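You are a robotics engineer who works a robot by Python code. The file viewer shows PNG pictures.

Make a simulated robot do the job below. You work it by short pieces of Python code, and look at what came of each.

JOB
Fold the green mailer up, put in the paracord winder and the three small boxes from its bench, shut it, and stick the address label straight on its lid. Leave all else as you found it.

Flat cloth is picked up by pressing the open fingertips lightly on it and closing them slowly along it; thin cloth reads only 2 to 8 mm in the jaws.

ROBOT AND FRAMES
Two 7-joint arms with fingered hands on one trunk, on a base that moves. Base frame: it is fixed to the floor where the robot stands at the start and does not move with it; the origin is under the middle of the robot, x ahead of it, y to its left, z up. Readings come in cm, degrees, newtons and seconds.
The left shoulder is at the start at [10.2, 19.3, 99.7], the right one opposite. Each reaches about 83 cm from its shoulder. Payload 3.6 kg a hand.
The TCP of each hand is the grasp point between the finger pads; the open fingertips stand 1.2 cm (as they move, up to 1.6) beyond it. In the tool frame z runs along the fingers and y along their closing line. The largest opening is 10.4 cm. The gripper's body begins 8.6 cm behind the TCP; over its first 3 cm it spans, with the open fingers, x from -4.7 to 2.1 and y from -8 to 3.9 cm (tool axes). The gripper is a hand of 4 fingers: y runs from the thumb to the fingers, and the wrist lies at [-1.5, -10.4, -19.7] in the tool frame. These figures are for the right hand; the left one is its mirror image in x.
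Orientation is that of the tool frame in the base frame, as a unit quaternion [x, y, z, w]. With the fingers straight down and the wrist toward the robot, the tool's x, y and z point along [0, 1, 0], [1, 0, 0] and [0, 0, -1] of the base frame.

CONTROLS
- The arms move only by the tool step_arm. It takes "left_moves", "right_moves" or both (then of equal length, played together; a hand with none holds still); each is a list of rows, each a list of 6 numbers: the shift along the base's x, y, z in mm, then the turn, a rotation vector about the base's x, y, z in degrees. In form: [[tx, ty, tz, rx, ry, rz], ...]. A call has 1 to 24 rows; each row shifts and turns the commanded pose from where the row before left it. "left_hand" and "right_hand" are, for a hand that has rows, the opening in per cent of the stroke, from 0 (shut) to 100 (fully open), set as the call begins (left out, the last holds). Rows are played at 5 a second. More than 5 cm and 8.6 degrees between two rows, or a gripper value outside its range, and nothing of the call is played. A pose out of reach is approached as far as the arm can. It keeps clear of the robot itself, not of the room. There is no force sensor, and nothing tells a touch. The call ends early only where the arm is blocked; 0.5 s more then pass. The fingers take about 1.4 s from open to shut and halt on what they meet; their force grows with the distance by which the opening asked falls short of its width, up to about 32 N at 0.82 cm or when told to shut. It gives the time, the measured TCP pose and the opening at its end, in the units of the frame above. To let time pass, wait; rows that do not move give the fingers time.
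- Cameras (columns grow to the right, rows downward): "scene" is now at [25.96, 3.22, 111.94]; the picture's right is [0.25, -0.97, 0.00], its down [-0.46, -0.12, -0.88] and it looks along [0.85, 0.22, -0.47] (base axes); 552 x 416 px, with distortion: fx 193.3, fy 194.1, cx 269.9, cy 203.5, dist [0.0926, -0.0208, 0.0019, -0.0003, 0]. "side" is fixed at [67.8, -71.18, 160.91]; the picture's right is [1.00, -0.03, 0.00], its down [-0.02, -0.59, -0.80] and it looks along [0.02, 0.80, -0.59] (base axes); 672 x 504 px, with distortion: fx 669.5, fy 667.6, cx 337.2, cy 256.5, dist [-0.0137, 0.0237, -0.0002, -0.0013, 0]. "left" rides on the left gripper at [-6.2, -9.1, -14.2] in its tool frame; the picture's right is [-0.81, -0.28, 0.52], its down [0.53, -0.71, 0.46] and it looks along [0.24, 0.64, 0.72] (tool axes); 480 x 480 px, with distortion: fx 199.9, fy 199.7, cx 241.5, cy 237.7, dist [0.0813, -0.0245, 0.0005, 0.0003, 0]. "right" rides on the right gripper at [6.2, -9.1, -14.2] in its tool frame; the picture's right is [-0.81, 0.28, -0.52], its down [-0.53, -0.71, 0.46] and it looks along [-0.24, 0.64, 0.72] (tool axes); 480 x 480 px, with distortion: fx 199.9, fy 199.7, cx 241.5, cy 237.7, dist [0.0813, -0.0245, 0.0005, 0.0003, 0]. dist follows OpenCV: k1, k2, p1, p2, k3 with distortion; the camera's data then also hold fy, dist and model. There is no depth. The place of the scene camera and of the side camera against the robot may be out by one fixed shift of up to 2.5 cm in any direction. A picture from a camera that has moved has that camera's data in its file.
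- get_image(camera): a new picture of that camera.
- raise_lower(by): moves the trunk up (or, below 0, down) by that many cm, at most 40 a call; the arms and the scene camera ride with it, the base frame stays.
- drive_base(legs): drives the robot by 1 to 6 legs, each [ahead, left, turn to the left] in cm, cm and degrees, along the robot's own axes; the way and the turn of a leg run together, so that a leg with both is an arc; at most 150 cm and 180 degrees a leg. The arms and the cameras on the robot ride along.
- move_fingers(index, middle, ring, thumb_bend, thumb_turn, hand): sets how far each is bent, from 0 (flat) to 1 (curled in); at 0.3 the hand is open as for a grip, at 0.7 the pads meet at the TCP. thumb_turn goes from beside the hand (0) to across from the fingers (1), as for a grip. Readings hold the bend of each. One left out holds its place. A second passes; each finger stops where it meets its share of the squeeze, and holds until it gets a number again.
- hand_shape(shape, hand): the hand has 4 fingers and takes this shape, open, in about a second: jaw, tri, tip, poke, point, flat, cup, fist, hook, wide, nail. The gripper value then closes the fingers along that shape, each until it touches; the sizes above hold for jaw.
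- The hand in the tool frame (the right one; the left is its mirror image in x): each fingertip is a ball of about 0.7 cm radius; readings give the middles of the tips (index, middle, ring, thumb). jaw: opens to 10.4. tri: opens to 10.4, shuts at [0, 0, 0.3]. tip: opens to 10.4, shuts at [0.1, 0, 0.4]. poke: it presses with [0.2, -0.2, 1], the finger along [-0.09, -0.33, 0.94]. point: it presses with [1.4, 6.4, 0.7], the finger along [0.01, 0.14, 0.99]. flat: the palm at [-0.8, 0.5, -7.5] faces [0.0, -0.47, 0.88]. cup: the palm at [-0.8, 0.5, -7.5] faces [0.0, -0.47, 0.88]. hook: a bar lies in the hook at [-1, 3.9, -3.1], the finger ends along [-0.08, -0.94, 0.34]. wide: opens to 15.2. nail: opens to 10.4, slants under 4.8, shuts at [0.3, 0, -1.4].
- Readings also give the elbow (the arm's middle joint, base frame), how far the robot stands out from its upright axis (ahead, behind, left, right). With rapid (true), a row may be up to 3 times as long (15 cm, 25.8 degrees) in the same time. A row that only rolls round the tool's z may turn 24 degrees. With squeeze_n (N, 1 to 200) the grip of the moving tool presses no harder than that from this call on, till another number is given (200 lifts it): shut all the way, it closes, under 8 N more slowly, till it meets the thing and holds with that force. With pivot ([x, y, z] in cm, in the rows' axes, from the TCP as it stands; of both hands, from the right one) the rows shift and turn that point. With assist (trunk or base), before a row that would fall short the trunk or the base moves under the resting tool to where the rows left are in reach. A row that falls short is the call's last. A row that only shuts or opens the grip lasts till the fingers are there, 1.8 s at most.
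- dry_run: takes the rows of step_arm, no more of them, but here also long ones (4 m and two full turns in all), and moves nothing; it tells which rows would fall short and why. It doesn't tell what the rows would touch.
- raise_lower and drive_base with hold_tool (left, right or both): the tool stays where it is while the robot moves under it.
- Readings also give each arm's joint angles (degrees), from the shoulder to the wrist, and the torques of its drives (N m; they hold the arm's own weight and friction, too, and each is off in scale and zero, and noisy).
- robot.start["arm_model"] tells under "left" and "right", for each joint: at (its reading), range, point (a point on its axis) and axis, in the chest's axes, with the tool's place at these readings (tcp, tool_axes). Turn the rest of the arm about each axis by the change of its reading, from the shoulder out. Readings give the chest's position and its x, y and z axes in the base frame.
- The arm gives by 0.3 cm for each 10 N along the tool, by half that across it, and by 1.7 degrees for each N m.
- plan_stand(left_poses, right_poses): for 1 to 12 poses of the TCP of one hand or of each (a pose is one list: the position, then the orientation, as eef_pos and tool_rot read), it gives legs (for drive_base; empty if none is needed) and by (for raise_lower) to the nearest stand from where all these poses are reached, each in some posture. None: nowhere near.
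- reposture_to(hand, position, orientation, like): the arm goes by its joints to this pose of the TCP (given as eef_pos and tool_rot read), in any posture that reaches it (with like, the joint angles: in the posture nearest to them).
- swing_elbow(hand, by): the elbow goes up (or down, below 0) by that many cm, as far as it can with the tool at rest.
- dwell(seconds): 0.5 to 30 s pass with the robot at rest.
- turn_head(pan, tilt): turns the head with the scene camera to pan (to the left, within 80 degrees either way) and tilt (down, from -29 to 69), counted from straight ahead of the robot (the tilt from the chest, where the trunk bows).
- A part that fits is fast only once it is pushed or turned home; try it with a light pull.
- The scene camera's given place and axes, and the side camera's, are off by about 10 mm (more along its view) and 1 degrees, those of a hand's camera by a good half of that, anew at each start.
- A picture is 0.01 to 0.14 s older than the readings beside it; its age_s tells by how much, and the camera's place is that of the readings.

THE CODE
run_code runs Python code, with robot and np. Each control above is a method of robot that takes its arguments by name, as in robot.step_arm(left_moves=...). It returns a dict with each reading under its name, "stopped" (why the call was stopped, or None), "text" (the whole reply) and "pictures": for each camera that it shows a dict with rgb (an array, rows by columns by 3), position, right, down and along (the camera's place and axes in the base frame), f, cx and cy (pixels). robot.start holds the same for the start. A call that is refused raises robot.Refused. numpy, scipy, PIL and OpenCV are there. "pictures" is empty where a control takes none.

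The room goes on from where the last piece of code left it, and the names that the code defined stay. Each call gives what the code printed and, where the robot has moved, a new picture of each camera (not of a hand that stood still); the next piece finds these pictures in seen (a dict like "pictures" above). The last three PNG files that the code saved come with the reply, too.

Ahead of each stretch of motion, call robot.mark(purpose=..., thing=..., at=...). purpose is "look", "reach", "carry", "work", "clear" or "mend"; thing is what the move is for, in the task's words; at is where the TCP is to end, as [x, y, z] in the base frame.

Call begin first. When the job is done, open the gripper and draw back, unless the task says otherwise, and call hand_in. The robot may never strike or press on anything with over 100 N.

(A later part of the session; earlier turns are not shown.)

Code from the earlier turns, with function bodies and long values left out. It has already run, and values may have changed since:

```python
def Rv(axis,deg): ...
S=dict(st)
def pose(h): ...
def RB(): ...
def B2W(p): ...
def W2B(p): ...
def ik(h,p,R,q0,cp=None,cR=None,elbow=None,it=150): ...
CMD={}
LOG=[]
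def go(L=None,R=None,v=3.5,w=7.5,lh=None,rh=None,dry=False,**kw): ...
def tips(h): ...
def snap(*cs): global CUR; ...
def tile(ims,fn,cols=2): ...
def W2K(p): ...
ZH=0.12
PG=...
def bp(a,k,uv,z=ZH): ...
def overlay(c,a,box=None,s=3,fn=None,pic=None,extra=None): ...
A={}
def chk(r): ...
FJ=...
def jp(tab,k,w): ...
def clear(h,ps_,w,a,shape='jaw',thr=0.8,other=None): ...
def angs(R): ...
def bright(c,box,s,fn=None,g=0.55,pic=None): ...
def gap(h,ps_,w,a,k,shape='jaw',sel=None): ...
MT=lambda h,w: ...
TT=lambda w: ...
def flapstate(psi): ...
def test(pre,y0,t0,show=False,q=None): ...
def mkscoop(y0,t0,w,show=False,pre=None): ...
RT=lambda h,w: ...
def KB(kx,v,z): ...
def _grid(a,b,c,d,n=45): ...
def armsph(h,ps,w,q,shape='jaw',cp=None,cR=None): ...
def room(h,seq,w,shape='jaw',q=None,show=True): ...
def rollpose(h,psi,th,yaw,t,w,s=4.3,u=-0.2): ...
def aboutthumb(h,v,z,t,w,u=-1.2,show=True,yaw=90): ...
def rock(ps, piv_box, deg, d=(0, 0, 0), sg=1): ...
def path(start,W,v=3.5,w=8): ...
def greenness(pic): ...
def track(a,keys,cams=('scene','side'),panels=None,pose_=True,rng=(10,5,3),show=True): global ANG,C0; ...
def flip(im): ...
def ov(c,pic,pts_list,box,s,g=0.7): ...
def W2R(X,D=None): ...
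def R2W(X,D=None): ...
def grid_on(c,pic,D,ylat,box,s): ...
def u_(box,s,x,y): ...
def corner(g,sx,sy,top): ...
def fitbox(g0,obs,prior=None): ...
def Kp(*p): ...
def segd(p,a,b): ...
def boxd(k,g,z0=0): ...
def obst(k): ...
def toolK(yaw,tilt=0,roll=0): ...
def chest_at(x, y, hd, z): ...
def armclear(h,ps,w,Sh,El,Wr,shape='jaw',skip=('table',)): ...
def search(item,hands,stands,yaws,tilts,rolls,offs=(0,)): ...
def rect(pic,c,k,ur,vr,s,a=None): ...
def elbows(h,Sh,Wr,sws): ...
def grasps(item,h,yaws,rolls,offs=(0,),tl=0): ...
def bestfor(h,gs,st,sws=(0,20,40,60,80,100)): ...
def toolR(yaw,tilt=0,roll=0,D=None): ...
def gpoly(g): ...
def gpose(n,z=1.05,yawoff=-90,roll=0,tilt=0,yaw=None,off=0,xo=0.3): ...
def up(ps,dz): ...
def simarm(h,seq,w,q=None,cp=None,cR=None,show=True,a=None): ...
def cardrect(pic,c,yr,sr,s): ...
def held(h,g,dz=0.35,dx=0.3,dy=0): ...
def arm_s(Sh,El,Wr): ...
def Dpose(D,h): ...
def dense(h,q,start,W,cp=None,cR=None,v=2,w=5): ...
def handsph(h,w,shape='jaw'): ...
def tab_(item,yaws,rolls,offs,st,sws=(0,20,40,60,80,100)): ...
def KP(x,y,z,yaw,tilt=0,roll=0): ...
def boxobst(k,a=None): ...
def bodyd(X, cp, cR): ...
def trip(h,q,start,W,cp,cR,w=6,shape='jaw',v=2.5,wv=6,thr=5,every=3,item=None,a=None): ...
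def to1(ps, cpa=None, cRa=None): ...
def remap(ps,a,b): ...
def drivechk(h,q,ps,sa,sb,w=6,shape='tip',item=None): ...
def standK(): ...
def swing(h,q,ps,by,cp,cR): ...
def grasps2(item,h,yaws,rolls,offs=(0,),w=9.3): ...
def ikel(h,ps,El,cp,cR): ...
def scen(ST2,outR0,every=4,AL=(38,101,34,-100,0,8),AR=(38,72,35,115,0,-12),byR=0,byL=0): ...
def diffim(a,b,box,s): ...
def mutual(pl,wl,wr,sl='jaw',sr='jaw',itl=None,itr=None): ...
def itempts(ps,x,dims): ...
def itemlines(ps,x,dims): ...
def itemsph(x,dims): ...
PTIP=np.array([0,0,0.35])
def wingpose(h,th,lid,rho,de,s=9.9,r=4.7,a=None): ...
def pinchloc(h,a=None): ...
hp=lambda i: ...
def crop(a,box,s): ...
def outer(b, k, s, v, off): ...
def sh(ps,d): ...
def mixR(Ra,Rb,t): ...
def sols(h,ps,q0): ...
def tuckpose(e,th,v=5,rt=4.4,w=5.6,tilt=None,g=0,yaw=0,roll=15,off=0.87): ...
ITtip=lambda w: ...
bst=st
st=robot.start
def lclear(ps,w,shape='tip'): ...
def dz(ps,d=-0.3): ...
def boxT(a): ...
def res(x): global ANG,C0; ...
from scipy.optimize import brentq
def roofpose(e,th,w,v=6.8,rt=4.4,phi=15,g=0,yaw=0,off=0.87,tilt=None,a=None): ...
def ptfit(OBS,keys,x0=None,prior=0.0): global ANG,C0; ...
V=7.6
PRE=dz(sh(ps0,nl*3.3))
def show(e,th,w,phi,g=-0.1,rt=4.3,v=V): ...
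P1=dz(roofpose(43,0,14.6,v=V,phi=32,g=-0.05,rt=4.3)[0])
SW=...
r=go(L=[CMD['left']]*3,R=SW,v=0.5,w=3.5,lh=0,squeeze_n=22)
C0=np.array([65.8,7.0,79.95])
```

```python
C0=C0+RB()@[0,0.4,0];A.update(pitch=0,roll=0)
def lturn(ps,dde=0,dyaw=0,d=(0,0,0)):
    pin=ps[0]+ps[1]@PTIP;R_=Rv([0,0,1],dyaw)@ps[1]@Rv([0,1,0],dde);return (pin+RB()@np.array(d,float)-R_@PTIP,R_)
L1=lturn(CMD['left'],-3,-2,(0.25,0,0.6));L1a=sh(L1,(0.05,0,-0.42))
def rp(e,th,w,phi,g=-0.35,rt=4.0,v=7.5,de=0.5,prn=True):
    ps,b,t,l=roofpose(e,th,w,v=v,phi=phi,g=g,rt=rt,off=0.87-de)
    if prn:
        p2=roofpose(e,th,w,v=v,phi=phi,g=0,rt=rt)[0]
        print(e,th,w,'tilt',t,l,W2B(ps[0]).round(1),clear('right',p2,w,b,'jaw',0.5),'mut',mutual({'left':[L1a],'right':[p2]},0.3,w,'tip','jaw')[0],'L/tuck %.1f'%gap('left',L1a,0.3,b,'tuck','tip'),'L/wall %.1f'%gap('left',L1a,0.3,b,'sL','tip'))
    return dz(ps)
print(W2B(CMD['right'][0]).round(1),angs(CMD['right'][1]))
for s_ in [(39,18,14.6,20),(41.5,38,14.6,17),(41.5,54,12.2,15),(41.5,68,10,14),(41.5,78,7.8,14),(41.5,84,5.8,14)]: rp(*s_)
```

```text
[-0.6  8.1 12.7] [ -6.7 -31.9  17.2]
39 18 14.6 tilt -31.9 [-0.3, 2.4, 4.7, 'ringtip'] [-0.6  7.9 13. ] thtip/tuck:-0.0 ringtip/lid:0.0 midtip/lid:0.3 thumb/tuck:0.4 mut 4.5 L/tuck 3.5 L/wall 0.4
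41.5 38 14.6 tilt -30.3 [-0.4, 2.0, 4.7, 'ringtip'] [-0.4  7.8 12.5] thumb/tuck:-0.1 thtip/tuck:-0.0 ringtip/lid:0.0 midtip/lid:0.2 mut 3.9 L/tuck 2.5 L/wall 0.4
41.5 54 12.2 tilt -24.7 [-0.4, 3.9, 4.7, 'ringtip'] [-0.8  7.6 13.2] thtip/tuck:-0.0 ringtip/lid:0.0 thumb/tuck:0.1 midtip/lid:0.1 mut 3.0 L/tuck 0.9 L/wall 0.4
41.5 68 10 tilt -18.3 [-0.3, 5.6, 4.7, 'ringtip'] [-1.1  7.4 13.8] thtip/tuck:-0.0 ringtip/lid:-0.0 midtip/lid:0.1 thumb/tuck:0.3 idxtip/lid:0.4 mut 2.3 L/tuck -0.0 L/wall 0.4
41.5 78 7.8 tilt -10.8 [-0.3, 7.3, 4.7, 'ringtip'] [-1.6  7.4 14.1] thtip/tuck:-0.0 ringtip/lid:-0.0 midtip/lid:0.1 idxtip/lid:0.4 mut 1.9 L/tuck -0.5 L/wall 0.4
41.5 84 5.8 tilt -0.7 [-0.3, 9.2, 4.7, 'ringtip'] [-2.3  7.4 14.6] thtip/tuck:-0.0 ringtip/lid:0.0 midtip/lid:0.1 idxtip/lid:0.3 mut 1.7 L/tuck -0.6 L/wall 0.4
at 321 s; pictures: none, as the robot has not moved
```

```python
pin=W2B(pose('left')[0]+pose('left')[1]@PTIP);print(pin)
bA=bst(38.7,0,wl=90);lp=(np.r_[pin,1]@np.linalg.inv(boxT(bA)['lid']).T)
for e in (44,45.5): print(e,(boxT(bst(e,0))['lid']@lp)[:3]-pin)
L1=lturn(CMD['left'],-8,-4,(0.42,0,1.15));L1a=sh(L1,(0.05,0,-0.42))
for s_ in [(45,40,14.6,19),(45,55,12.2,16),(45,69,10,15),(45,80,7.8,15),(45,88,5.8,15),(45,98,5.8,15)]: rp(*s_)
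print(ik('left',*L1,S['left_joint angles'])[:2],clear('left',L1a,0.3,bst(45,0),'tip',1))
```

```text
[-2.48 10.68  9.68]
44 [0.26 0.   0.95]
45.5 [0.35 0.   1.21]
45 40 14.6 tilt -33.0 [-0.4, 1.9, 4.7, 'ringtip'] [-0.   7.9 12.9] thumb/tuck:-0.1 thtip/tuck:-0.0 ringtip/lid:0.0 midtip/lid:0.2 mut 5.0 L/tuck 3.5 L/wall 0.6
45 55 12.2 tilt -27.8 [-0.3, 3.9, 4.7, 'ringtip'] [-0.4  7.6 13.7] thtip/tuck:-0.0 ringtip/lid:0.0 thumb/tuck:0.1 midtip/lid:0.1 mut 4.0 L/tuck 2.0 L/wall 0.6
45 69 10 tilt -21.4 [-0.3, 5.5, 4.7, 'ringtip'] [-0.6  7.4 14.3] thtip/tuck:-0.0 ringtip/lid:-0.0 midtip/lid:0.1 thumb/tuck:0.3 idxtip/lid:0.5 mut 3.3 L/tuck 1.1 L/wall 0.6
45 80 7.8 tilt -13.7 [-0.4, 7.2, 4.7, 'ringtip'] [-1.1  7.4 14.6] thtip/tuck:0.0 ringtip/lid:0.0 midtip/lid:0.1 idxtip/lid:0.5 mut 2.7 L/tuck 0.4 L/wall 0.6
45 88 5.8 tilt -3.4 [-0.4, 9.0, 4.7, 'ringtip'] [-1.7  7.4 15. ] thtip/tuck:-0.0 ringtip/lid:0.0 midtip/lid:0.1 idxtip/lid:0.4 mut 2.4 L/tuck 0.0 L/wall 0.6
45 98 5.8 tilt -3.1 [-0.3, 8.3, 4.7, 'ringtip'] [-1.2  7.4 14.5] thtip/tuck:-0.0 ringtip/lid:-0.0 midtip/lid:0.1 idxtip/lid:0.4 mut 2.0 L/tuck -0.3 L/wall 0.6
(array([ 13.8 ,  23.32, -33.42, 128.5 , -51.48, -55.58, 143.38]), np.float64(0.000362678010920788)) thtip/wL:-0.4 thumb/wL:-0.0 idxtip/wL:0.3 ring/sL:0.6 ring/oL:0.6 mid/wL:0.6 ringtip/sL:0.7 ringtip/oL:0.7 midtip/wL:0.7 ring/iL:0.7 ringtip/iL:0.8
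at 321 s; pictures: none, as the robot has not moved
```

```python
RA=rp(45,40,14.6,19,prn=False)
robot.mark(purpose='work',thing="green mailer's tuck flap",at=[float(x) for x in RA[0]])
r=go(L=[L1],R=[RA],v=0.4,w=3)
def state(e,th,keys=('lid','tuck','pitch'),show=True,w=None):
    global C0
    snap();C0=C0-RB()@[0,0.4,0];A.update(lid=180-A['B']-e,tuck=th,pitch=0.3)
    track(A,list(keys),['scene','side','left','right'],panels=['lid','tuck','oL','oR','base','B'])
    print('e %.1f'%(180-A['B']-A['lid']),'K corners',W2K(B2W(bp(A,'base',PG['base']))).round(1).tolist())
    if show:
        tile([overlay('scene',A,(180,140,360,320),3.9),overlay('side',A,(210,220,410,440),3.2)],'a.png',2)
        tile([overlay('left',A,None,1.6),overlay('right',A,(60,120,420,480),2.1)],'b.png',2)
    C0=C0+RB()@[0,0.4,0]
    for h in ('left','right'): print(h,S[h+'_width'],tips(h).round(1).tolist(),'dev',W2B(pose(h)[0])-W2B(CMD[h][0]))
    Mi=np.linalg.inv(boxT(A)['tuck']);print('thumb on tuck',(Mi@np.r_[tips('right')[3],1])[:3]-[29,0,ZH],'pinch',pinchloc('left'))
    print('L',clear('left',pose('left'),S['left_width'],A,S['left_shape'] if S['left_shape']=='tip' else 'jaw',0.6));print('R',clear('right',pose('right'),S['right_width'],A,'jaw',0.8))
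state(44.5,36)
```

```text
{'lid': 48.4, 'tuck': 38.8, 'pitch': 0.9} [65.4   7.16 79.95] 6.38 n 332 med 0.78 K [ 9.9 34.7  0. ]
e 45.6 K corners [[0.8, 24.4, 0.2], [4.2, 47.2, 0.2], [18.9, 45.0, 0.4], [15.5, 22.2, 0.4]]
left 0.02 [[-2.2, 10.9, 11.5], [-8.5, 11.9, 12.1], [-9.5, 11.8, 10.8], [-2.7, 9.7, 11.1]] dev [-0.01  0.23  0.02]
right 14.54 [[7.0, 8.3, 10.3], [7.1, 6.9, 9.8], [7.1, 5.1, 9.6], [-6.1, 6.9, 19.2]] dev [ 0.16 -0.08  0.92]
thumb on tuck [ 3.78  6.94 -1.18] pinch (np.float64(9.85), np.float64(4.56), np.float64(0.11))
L thtip/wL:-0.2 idxtip/wL:-0.1 thumb/wL:0.3 mid/wL:0.4 midtip/wL:0.4
R thumb/tuck:-0.2 thtip/tuck:-0.2 ringtip/lid:0.2 midtip/lid:0.3 thumb/lid:0.4 idxtip/lid:0.8
at 322 s; pictures: scene, right, left, side, a.png, b.png
```

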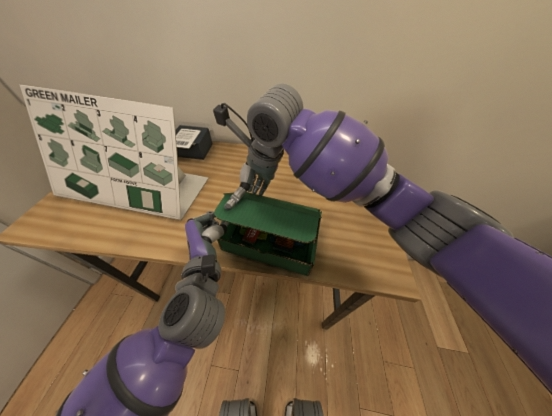

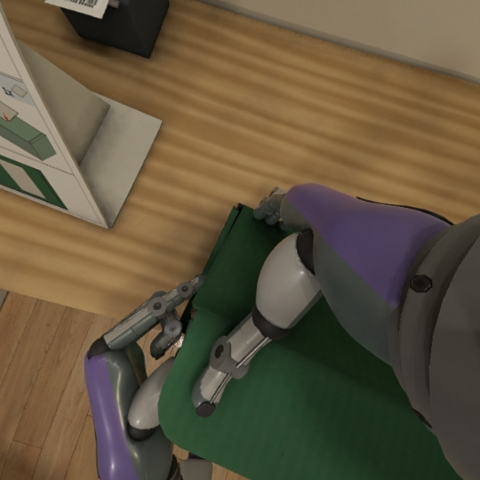

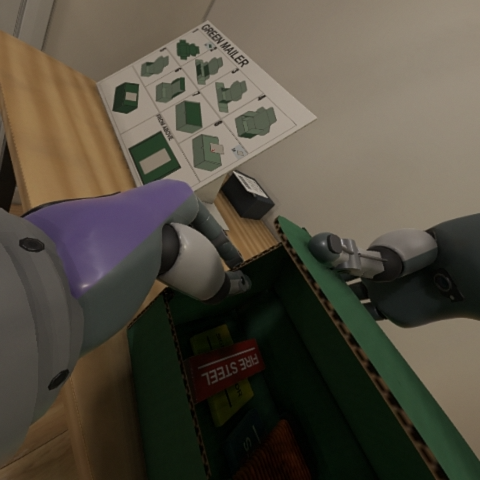

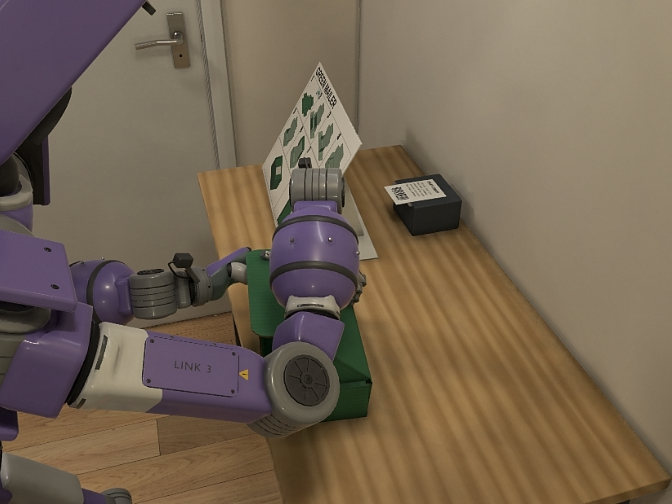

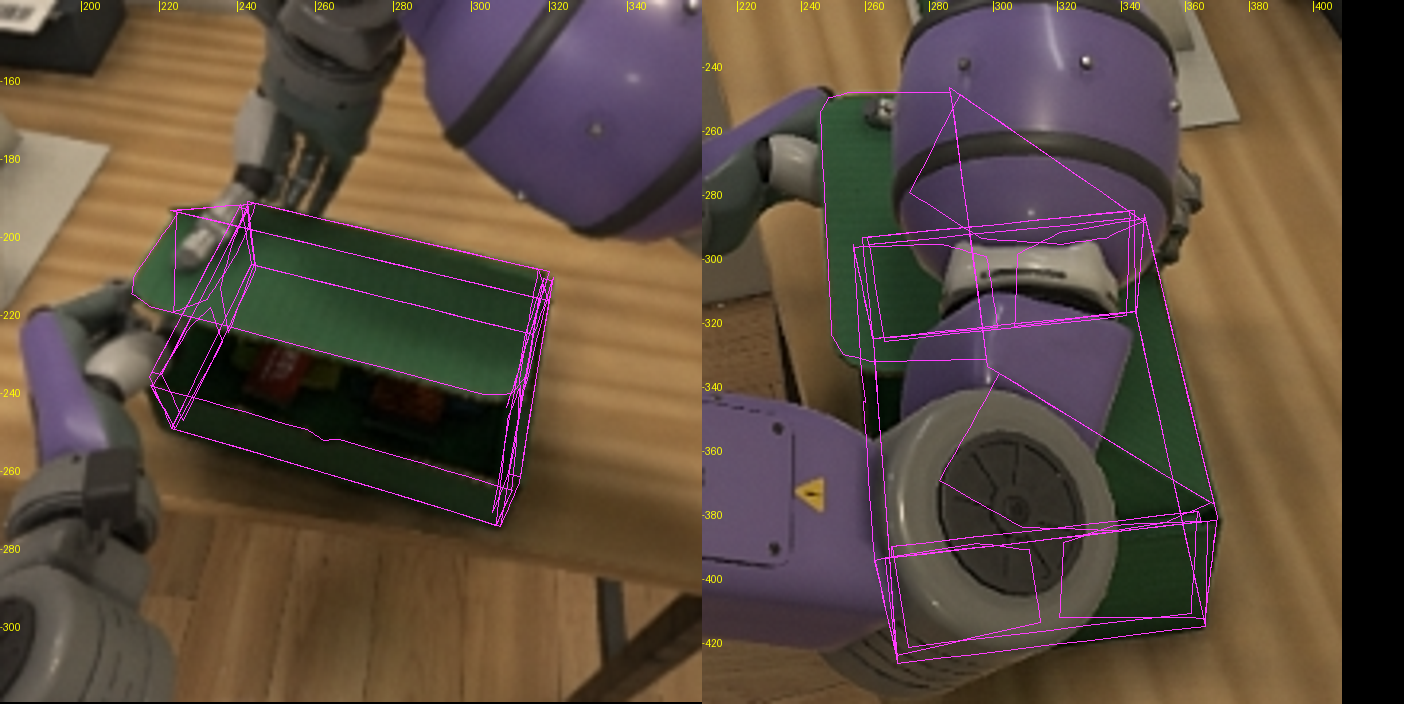

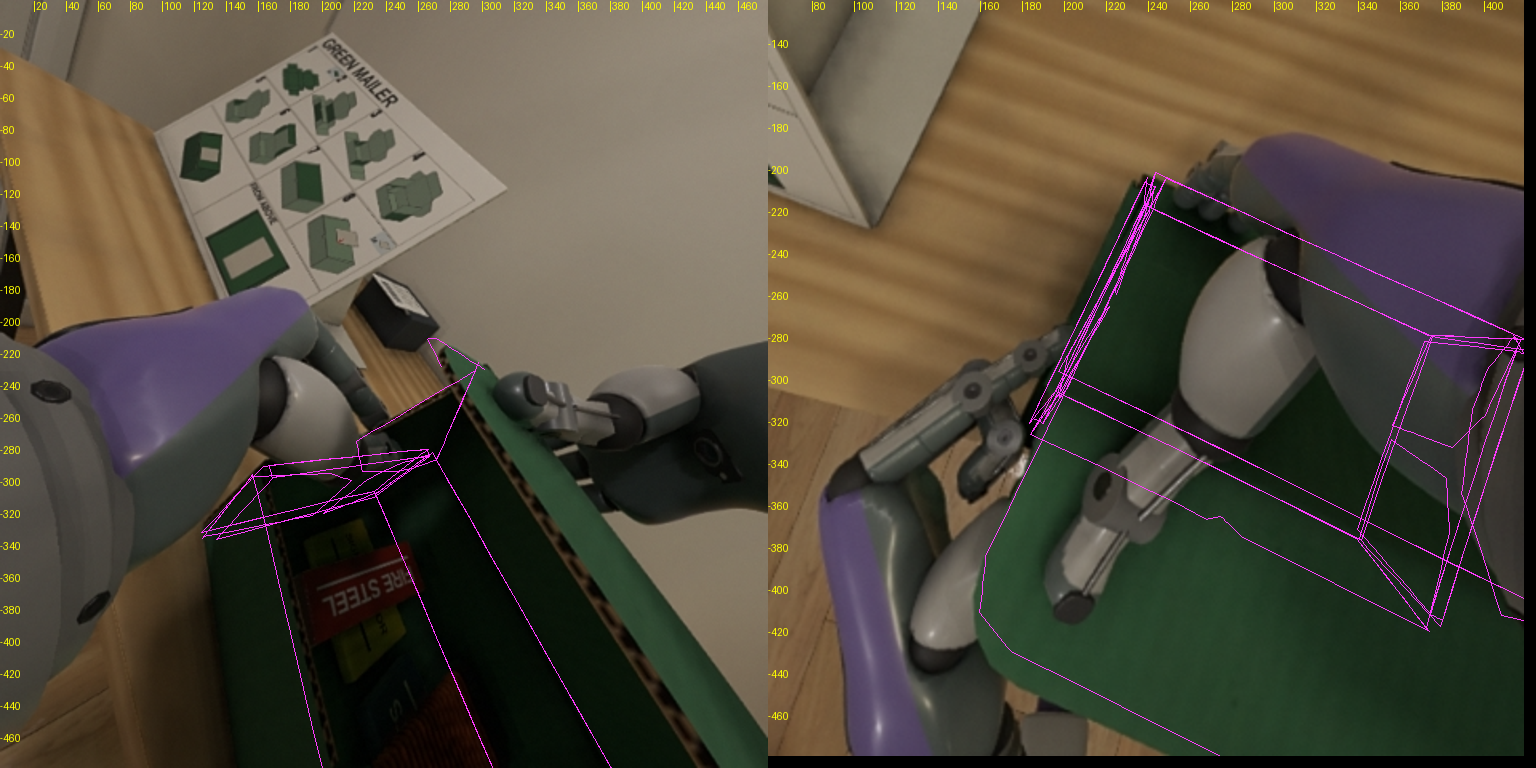

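```python
A.update(pitch=0);L1a=pose('left')
RB_=rp(45.3,56,12.2,18,v=7.3);RC_=rp(45.3,70,10,18,v=7.3)
q=S['right_joint angles']
for ps in (RB_,RC_): q,e_,_,_=ik('right',*ps,q);print(q.round(),e_)
robot.mark(purpose='work',thing="green mailer's tuck flap",at=[float(x) for x in RC_[0]])
r=go(R=[RB_],v=0.6,w=3.5,rh=80)
print(S['right_width'],S['right_fingertips'],tips('right').round(1).tolist(),W2B(pose('right')[0])-W2B(CMD['right'][0]))
state(45,55)
```

```text
45.3 56 12.2 tilt -27.5 [-0.4, 3.8, 4.5, 'ringtip'] [-0.3  7.4 13.7] thtip/tuck:-0.0 ringtip/lid:-0.0 thumb/tuck:0.0 midtip/lid:0.2 mut 3.7 L/tuck 1.7 L/wall 1.0
45.3 70 10 tilt -20.8 [-0.3, 5.5, 4.6, 'ringtip'] [-0.6  7.2 14.4] ringtip/lid:0.0 thtip/tuck:0.0 midtip/lid:0.2 thumb/tuck:0.3 mut 3.0 L/tuck 0.6 L/wall 1.0
[ 83.  13. -58.  99.  49. -99.  93.] 0.00017755085591678467
[  84.   14.  -61.  104.   44. -100.   96.] 0.00014668388779316433
13.29 [[0.6, 6.42, -0.21], [-1.07, 6.99, -0.53], [-2.69, 7.29, -0.75], [0.13, -6.86, -0.48]] [[5.6, 8.0, 11.3], [6.0, 6.3, 10.8], [6.2, 4.7, 10.4], [-6.1, 7.4, 17.5]] [0.03 0.04 0.44]
{'lid': 46.7, 'tuck': 63.9, 'pitch': 1.2} [65.16  6.99 79.95] 6.43 n 329 med 0.91 K [ 9.6 34.6  0. ]
e 47.3 K corners [[0.6, 24.3, 0.2], [4.0, 47.0, 0.2], [18.6, 44.9, 0.5], [15.2, 22.1, 0.5]]
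left 0.02 [[-1.8, 11.0, 11.5], [-8.1, 12.0, 12.0], [-9.2, 11.9, 10.7], [-2.4, 9.9, 11.2]] dev [0.1  0.17 0.01]
right 13.29 [[5.9, 8.1, 11.3], [6.3, 6.4, 10.8], [6.4, 4.8, 10.4], [-5.8, 7.5, 17.5]] dev [0.03 0.04 0.44]
thumb on tuck [ 3.62  7.52 -0.62] pinch (np.float64(9.46), np.float64(4.55), np.float64(-0.04))
L thtip/wL:-0.3 idxtip/wL:-0.0 mid/wL:0.3 thumb/wL:0.3 midtip/wL:0.3
R thumb/tuck:-0.1 thtip/tuck:-0.0 thumb/lid:0.1 ringtip/lid:0.3 thbase/lid:0.4 thbase/tuck:0.4 midtip/lid:0.5
at 323 s; pictures: scene, right, side, a.png, b.png
```

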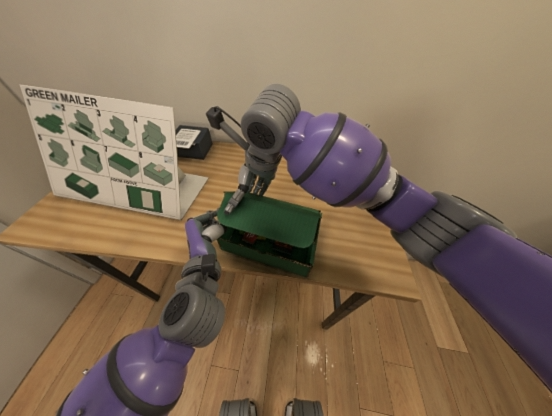

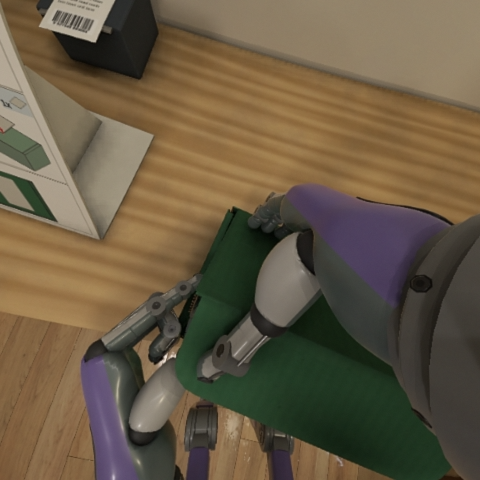

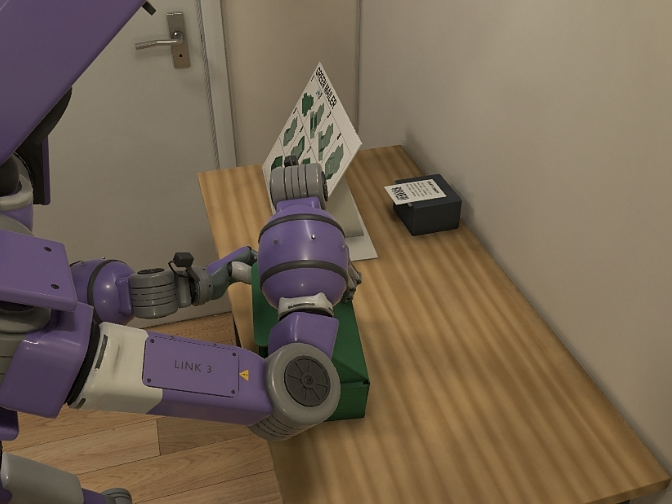

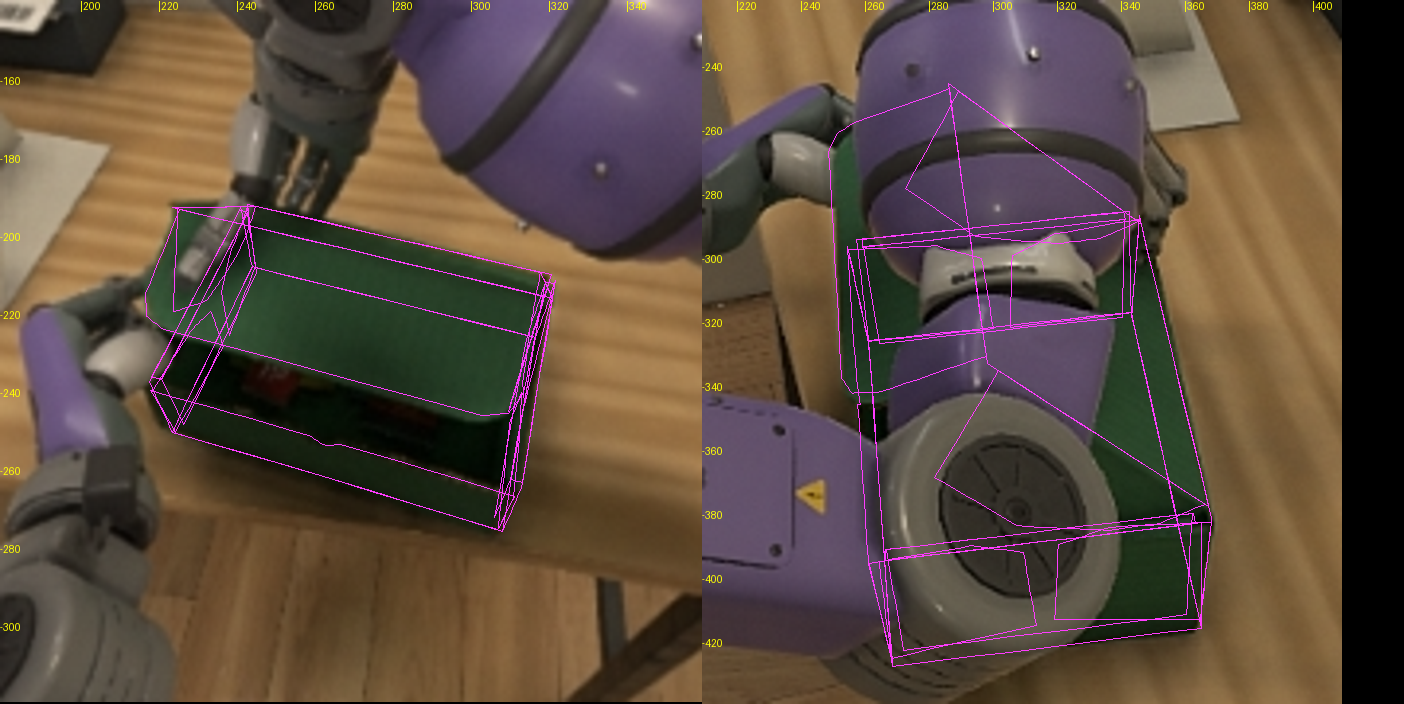

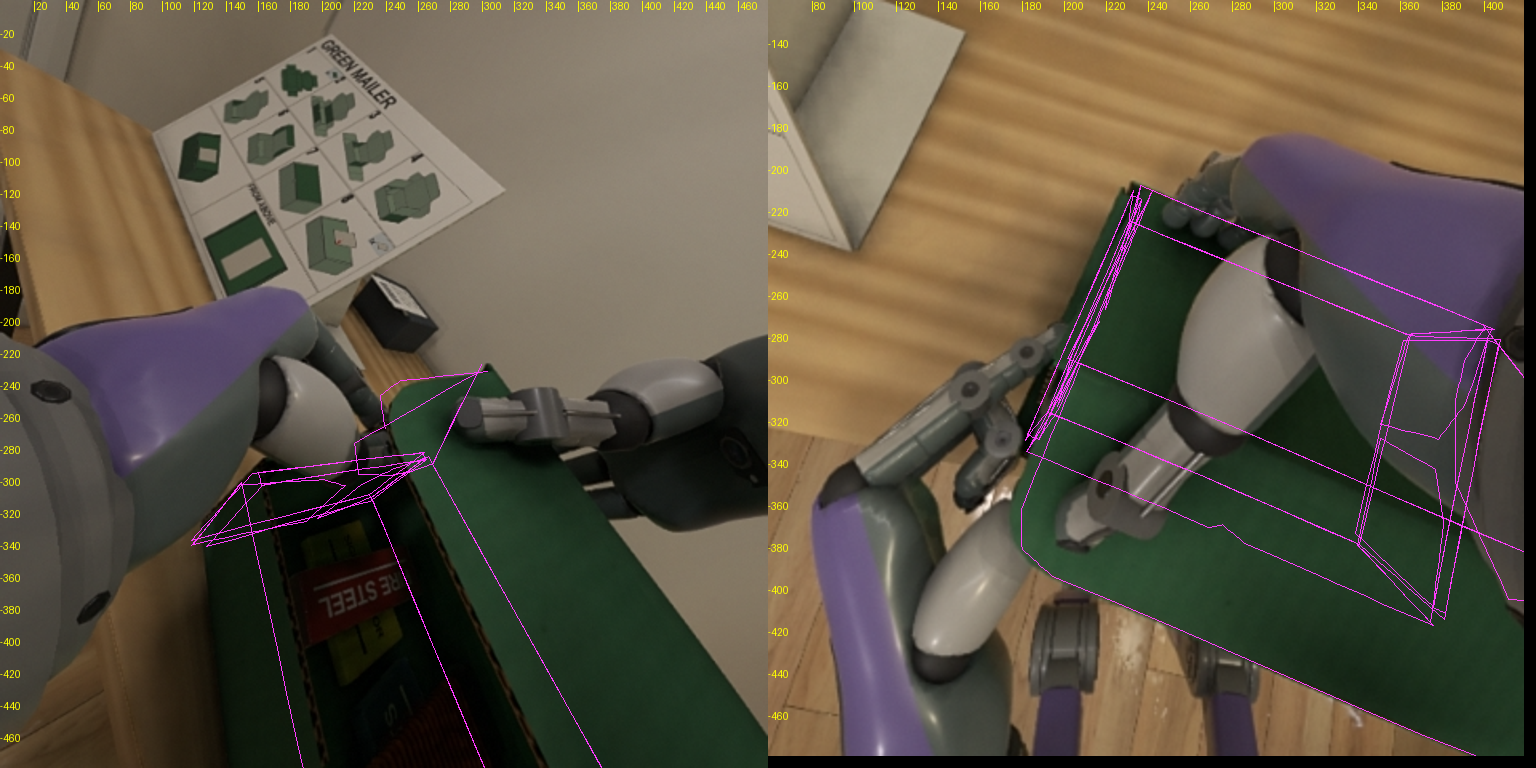

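```python
A.update(pitch=0);L1a=pose('left');C0=C0+RB()@[0.12,0,0]
RC_=rp(46,74,10,18,v=7.3,de=0.3,g=-0.2);RD_=rp(46,86,7.8,18,v=7.3,de=0.3,g=-0.1)
robot.mark(purpose='work',thing="green mailer's tuck flap",at=[float(x) for x in RD_[0]])
r=go(R=[RC_],v=0.6,w=3.0,rh=66)
print(S['right_width'],S['right_fingertips'],tips('right').round(1).tolist(),W2B(pose('right')[0])-W2B(CMD['right'][0]))
r=go(R=[RD_],v=0.6,w=3.0,rh=51)
print(S['right_width'],S['right_fingertips'],tips('right').round(1).tolist(),W2B(pose('right')[0])-W2B(CMD['right'][0]))
state(46,84)
```

```text
46 74 10 tilt -20.4 [-0.2, 5.5, 4.6, 'ringtip'] [-0.4  7.2 14.5] thtip/tuck:-0.0 ringtip/lid:0.0 midtip/lid:0.2 thumb/tuck:0.2 mut 2.9 L/tuck 0.5 L/wall 1.0
46 86 7.8 tilt -11.5 [-0.1, 7.2, 4.6, 'ringtip'] [-0.9  7.2 14.8] thtip/tuck:-0.0 ringtip/lid:0.0 midtip/lid:0.2 mut 2.4 L/tuck -0.1 L/wall 1.0
13.16 [[0.59, 7.05, -0.52], [-1.14, 7.13, -0.53], [-2.67, 6.8, -0.54], [0.31, -7.24, -0.6]] [[6.5, 7.7, 12.7], [6.4, 6.0, 12.1], [5.9, 4.5, 11.8], [-6.8, 7.3, 17.8]] [0.11 0.02 0.31]
12.8 [[0.61, 6.83, -0.39], [-1.05, 6.89, -0.32], [-2.73, 6.65, -0.39], [0.46, -7.02, -0.51]] [[6.1, 7.6, 14.2], [6.0, 6.1, 13.6], [5.7, 4.4, 13.2], [-7.4, 7.4, 17.2]] [ 0.15 -0.07  0.55]
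{'lid': 47.9, 'tuck': 74.3, 'pitch': 4.3} [65.57  6.97 79.95] 2.59 n 307 med 0.54 K [10.  34.5  0. ]
e 46.1 K corners [[0.3, 24.8, 0.2], [5.2, 47.3, 0.2], [19.6, 44.1, 1.3], [14.7, 21.7, 1.3]]
left 0.02 [[-2.9, 10.8, 11.5], [-9.3, 11.4, 12.1], [-10.3, 11.2, 10.8], [-3.4, 9.6, 11.3]] dev [0.15 0.05 0.09]
right 12.8 [[5.3, 8.0, 14.2], [5.3, 6.5, 13.6], [5.1, 4.9, 13.2], [-8.2, 7.0, 17.2]] dev [ 0.16 -0.06  0.55]
thumb on tuck [ 4.56  6.97 -1.85] pinch (np.float64(9.74), np.float64(4.76), np.float64(0.25))
L idxtip/wL:-0.2 thtip/wL:-0.1 thbase/tuck:0.2 mid/wL:0.3 midtip/wL:0.4
R thumb/tuck:0.7 thtip/tuck:0.8
at 325 s; pictures: scene, right, side, a.png, b.png
```

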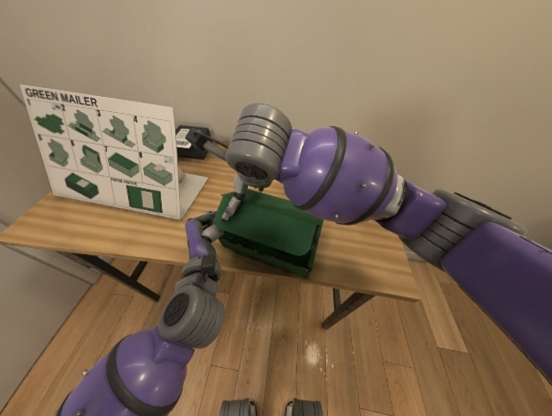

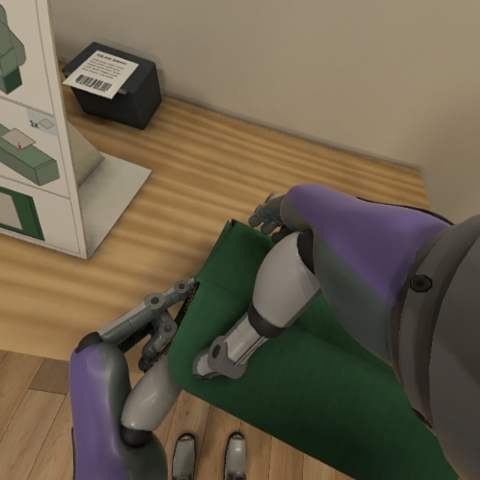

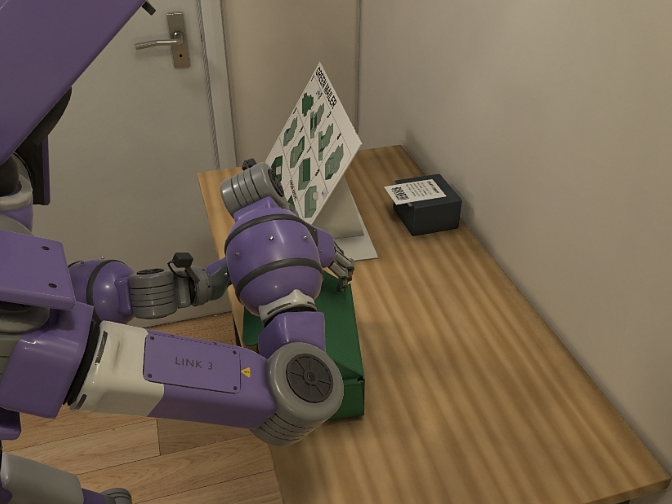

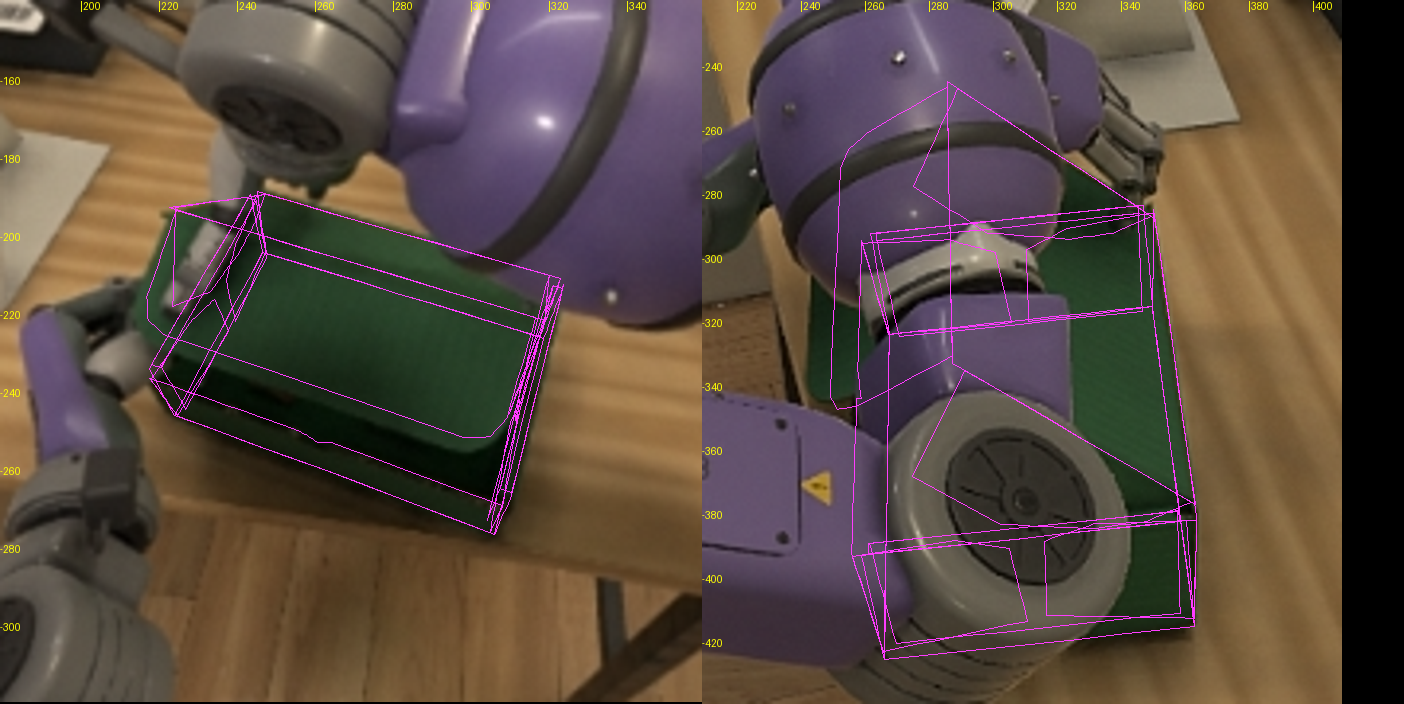

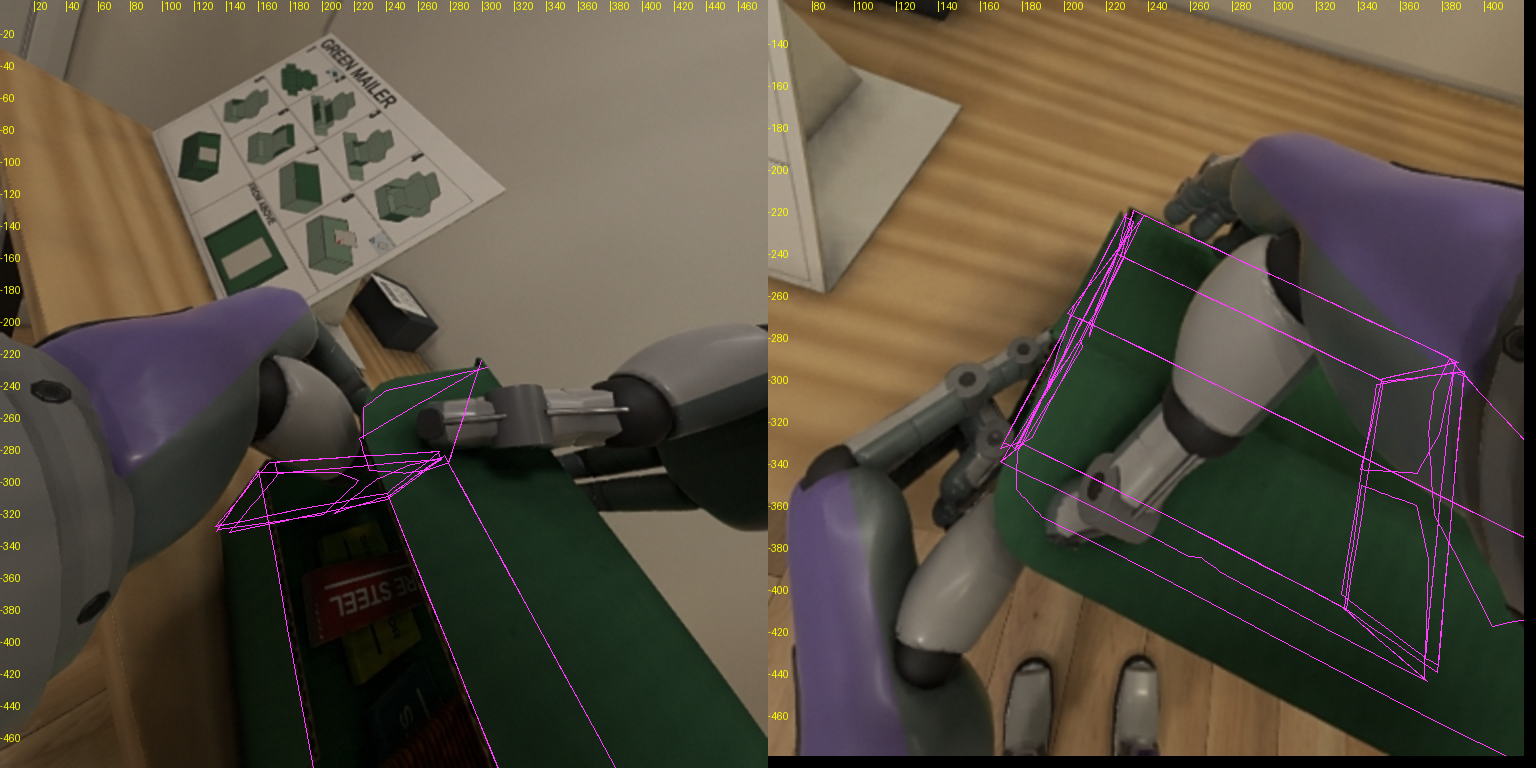

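```python
for l in LOG[-3:]: print(l['t'],l['right_width'],l['right_bend'],l['right_shape'],[x for x in l['text'].split('\n') if not any(x.startswith(k) for k in st)])
C0=np.array([65.2,7.3,79.95]);ANG=4.5
state(44,58)
```

```text
323.2 13.29 [0.29, 0.24, 0.21, 0.0, 1.0] wide ["right joints allow a turn about the tool's z of: [100.0, -160.0]"]
324.4 13.16 [0.25, 0.23, 0.24, 0.0, 1.0] wide ["right joints allow a turn about the tool's z of: [110.0, -190.0]"]
325.3 12.8 [0.26, 0.25, 0.26, 0.0, 1.0] wide ["right joints allow a turn about the tool's z of: [80.0, -240.0]"]
{'lid': 47.9, 'tuck': 56.9, 'pitch': 4.4} [65.59  6.91 79.95] 2.61 n 311 med 0.5 K [10.  34.4  0. ]
e 46.1 K corners [[0.3, 24.7, 0.2], [5.2, 47.2, 0.2], [19.6, 44.1, 1.3], [14.7, 21.6, 1.3]]
left 0.02 [[-2.9, 10.9, 11.5], [-9.3, 11.4, 12.1], [-10.3, 11.2, 10.8], [-3.4, 9.7, 11.3]] dev [0.15 0.05 0.09]
right 12.8 [[5.2, 8.1, 14.2], [5.3, 6.6, 13.6], [5.1, 4.9, 13.2], [-8.2, 7.0, 17.2]] dev [ 0.16 -0.06  0.55]
thumb on tuck [ 4.9   7.04 -0.4 ] pinch (np.float64(9.74), np.float64(4.76), np.float64(0.18))
L idxtip/wL:-0.2 thtip/wL:-0.1 mid/wL:0.4 midtip/wL:0.4 thumb/wL:0.6
R thtip/tuck:-0.5 thumb/tuck:-0.3
at 327 s; pictures: a.png, b.png
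```

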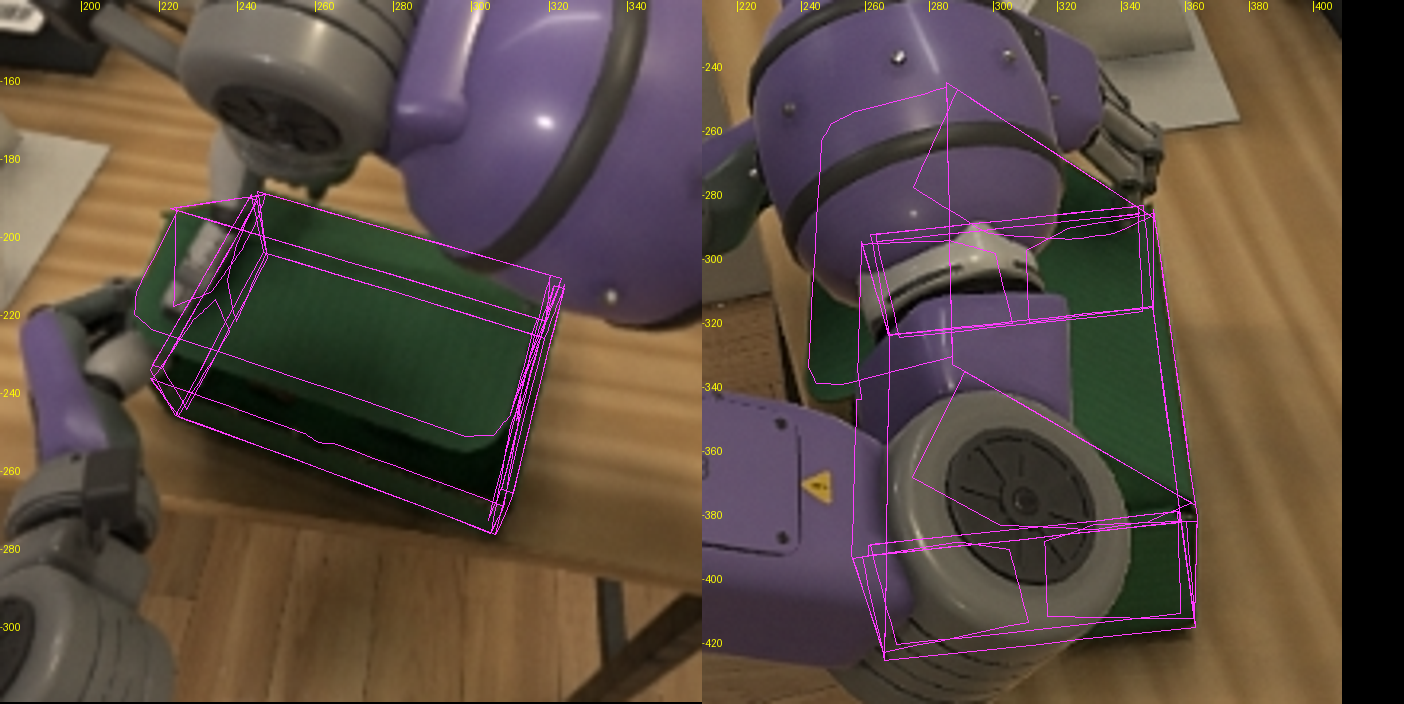

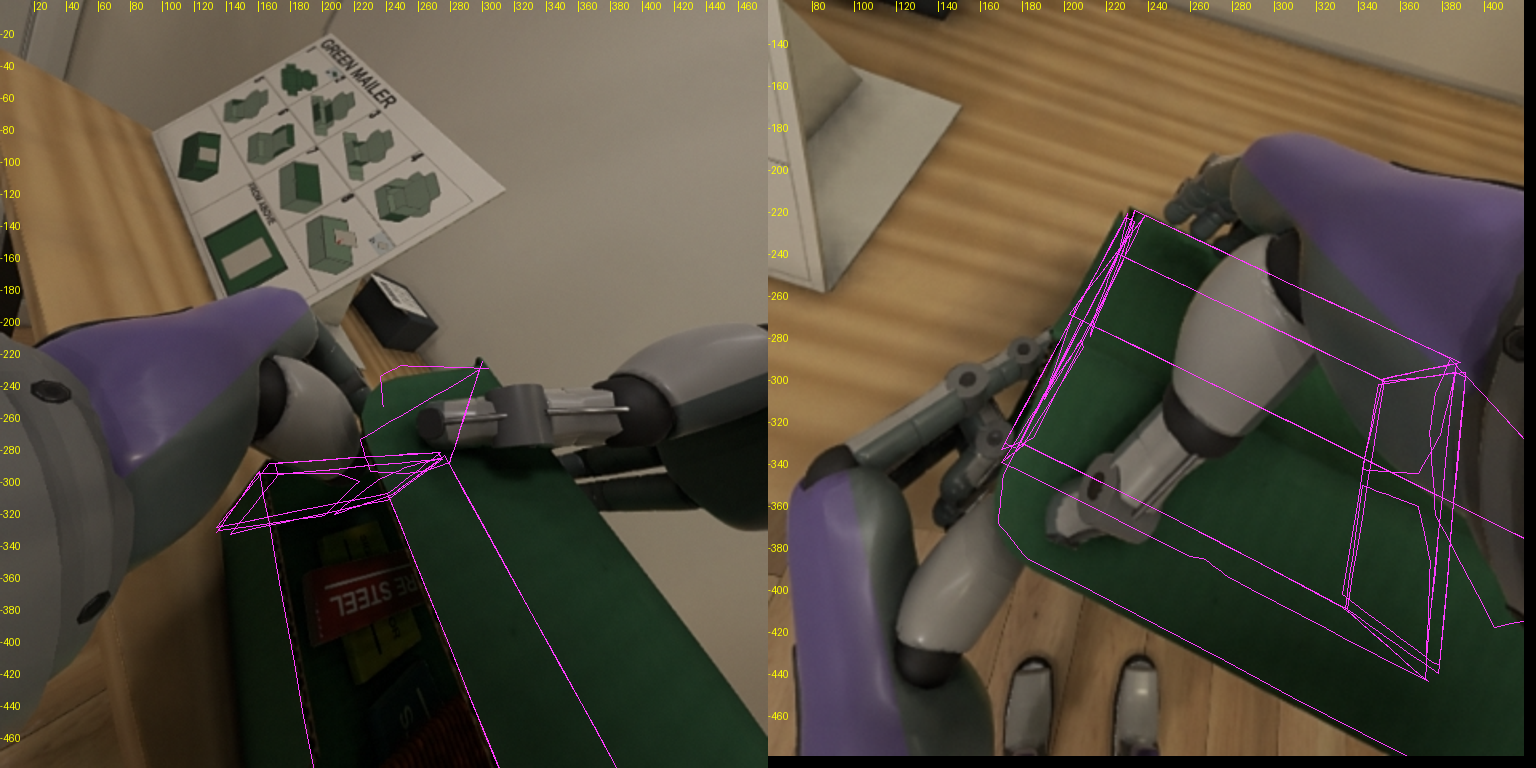

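```python
r=robot.dry_run(right_moves=[[0,0,0,0,0,0]]);print(r['text']);print({k:v for k,v in r.items() if k not in('text','pictures')})
p,R=pose('right');print((p+np.array(S['right_fingertips'])@R.T).round(1))
g=robot.get_image(camera='right');print([k for k in g if k!='pictures'],g['text'][:600])
```

```text
every row is in reach
right fingertips at the last pose, as now bent (base frame): [[70.3, 15.7, 94.0], [70.5, 14.1, 93.3], [70.3, 12.5, 93.0], [56.9, 14.0, 96.8]]
{'stopped': None, 'every row is in reach': '', 'right fingertips at the last pose, as now bent (base frame)': [[70.3, 15.7, 94.0], [70.5, 14.1, 93.3], [70.3, 12.5, 93.0], [56.9, 14.0, 96.8]]}
[[70.4 15.7 94.1]
 [70.5 14.1 93.5]
 [70.4 12.5 93.1]
 [57.  14.  97.1]]
['stopped', 'text', 'taken'] taken
at 330 s; pictures: scene, side
```

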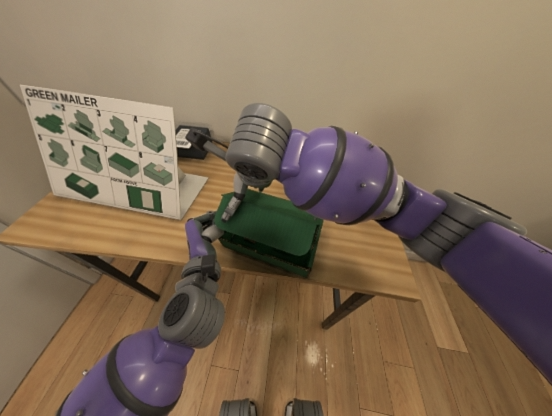

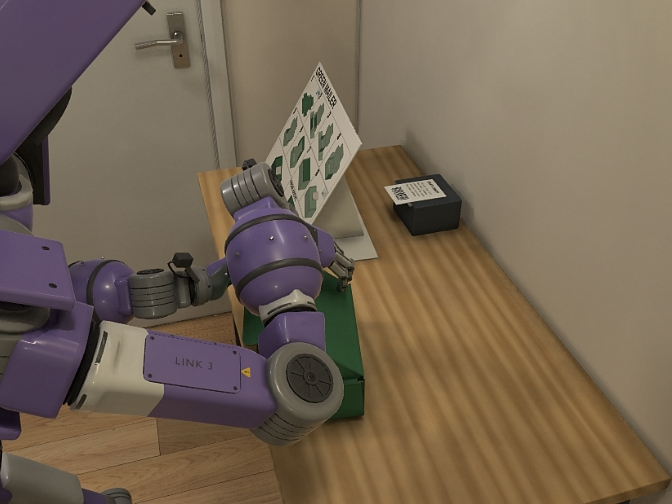

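```python
D=[(l['right_bend'],l['right_fingertips']) for l in LOG if l.get('right_shape')=='jaw' and 'right_bend' in l]
B_=np.array([d[0] for d in D]);F_=np.array([d[1] for d in D])
for lo in np.arange(0.26,0.72,0.04):
    m=(B_[:,3]>=lo)&(B_[:,3]<lo+0.04);m2=(B_[:,1]>=lo)&(B_[:,1]<lo+0.04)
    print(round(lo,2),m.sum(),(B_[m,3].mean().round(2),F_[m,3].mean(0).round(2)) if m.any() else '',m2.sum(),(B_[m2,1].mean().round(2),F_[m2,1].mean(0).round(2)) if m2.any() else '')
A.update(lid=49,tuck=62,pitch=4)
def solve_theta(Tc,b):
    f=lambda th:ZH-(np.linalg.inv(boxT(dict(b,tuck=th))['tuck'])@np.r_[Tc,1])[2]-0.87
    th=brentq(f,20,135);return round(th,1),round((np.linalg.inv(boxT(dict(b,tuck=th))['tuck'])@np.r_[Tc,1])[0]-29,2)
def lidgap(c,b):
    l=np.linalg.inv(boxT(b)['lid'])@np.r_[c,1];return round(ZH-l[2]-0.85,2),round(l[0]-14.65,1)
p,R=pose('right')
print(solve_theta(tips('right')[3],A))
for w in (10.4,9,7.8,6.8,5.8):
    Tc=W2B(p+R@TT(w));Rg=W2B(p+R@np.r_[-2.8,jp(FJ,'tip',w)+[0,-0.35]])
    print(w,Tc.round(1),solve_theta(Tc,A),lidgap(Rg,A))
```

```text
0.26 0  0 
0.3 1 (np.float64(0.3), array([-0.03, -5.86,  0.26])) 1 (np.float64(0.3), array([-1.09,  5.91,  0.43]))
0.34 0  0 
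0.38 0  0 
0.42 2 (np.float64(0.45), array([ 0.01, -4.08,  0.29])) 2 (np.float64(0.45), array([-1.03,  3.88,  0.41]))
0.46 6 (np.float64(0.48), array([-0.01, -3.72,  0.3 ])) 6 (np.float64(0.49), array([-1.12,  3.49,  0.4 ]))
0.5 3 (np.float64(0.5), array([-0.01, -3.46,  0.32])) 4 (np.float64(0.5), array([-1.11,  3.26,  0.38]))
0.54 20 (np.float64(0.57), array([-0.01, -2.43,  0.28])) 1 (np.float64(0.57), array([-1.13,  2.38,  0.45]))
0.58 0  19 (np.float64(0.59), array([-1.07,  2.23,  0.26]))
0.62 2 (np.float64(0.62), array([-0.08, -1.35,  0.11])) 2 (np.float64(0.62), array([-1.1 ,  1.84,  0.23]))
0.66 3 (np.float64(0.67), array([ 0.08, -0.69,  0.13])) 3 (np.float64(0.68), array([-1.03,  1.3 ,  0.14]))
0.7 0  0 
(59.3, np.float64(4.74))
10.4 [-7.3  6.9 16.1] (77.3, np.float64(4.14)) (np.float64(0.52), np.float64(5.4))
9 [-6.7  6.9 15.9] (84.8, np.float64(3.61)) (np.float64(0.19), np.float64(6.0))
7.8 [-6.1  7.  15.8] (92.9, np.float64(3.2)) (np.float64(-0.1), np.float64(6.5))
6.8 [-5.7  7.  15.7] (101.0, np.float64(2.89)) (np.float64(-0.33), np.float64(6.9))
5.8 [-5.2  7.  15.7] (110.4, np.float64(2.63)) (np.float64(-0.57), np.float64(7.3))
at 330 s; pictures: none, as the robot has not moved
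```

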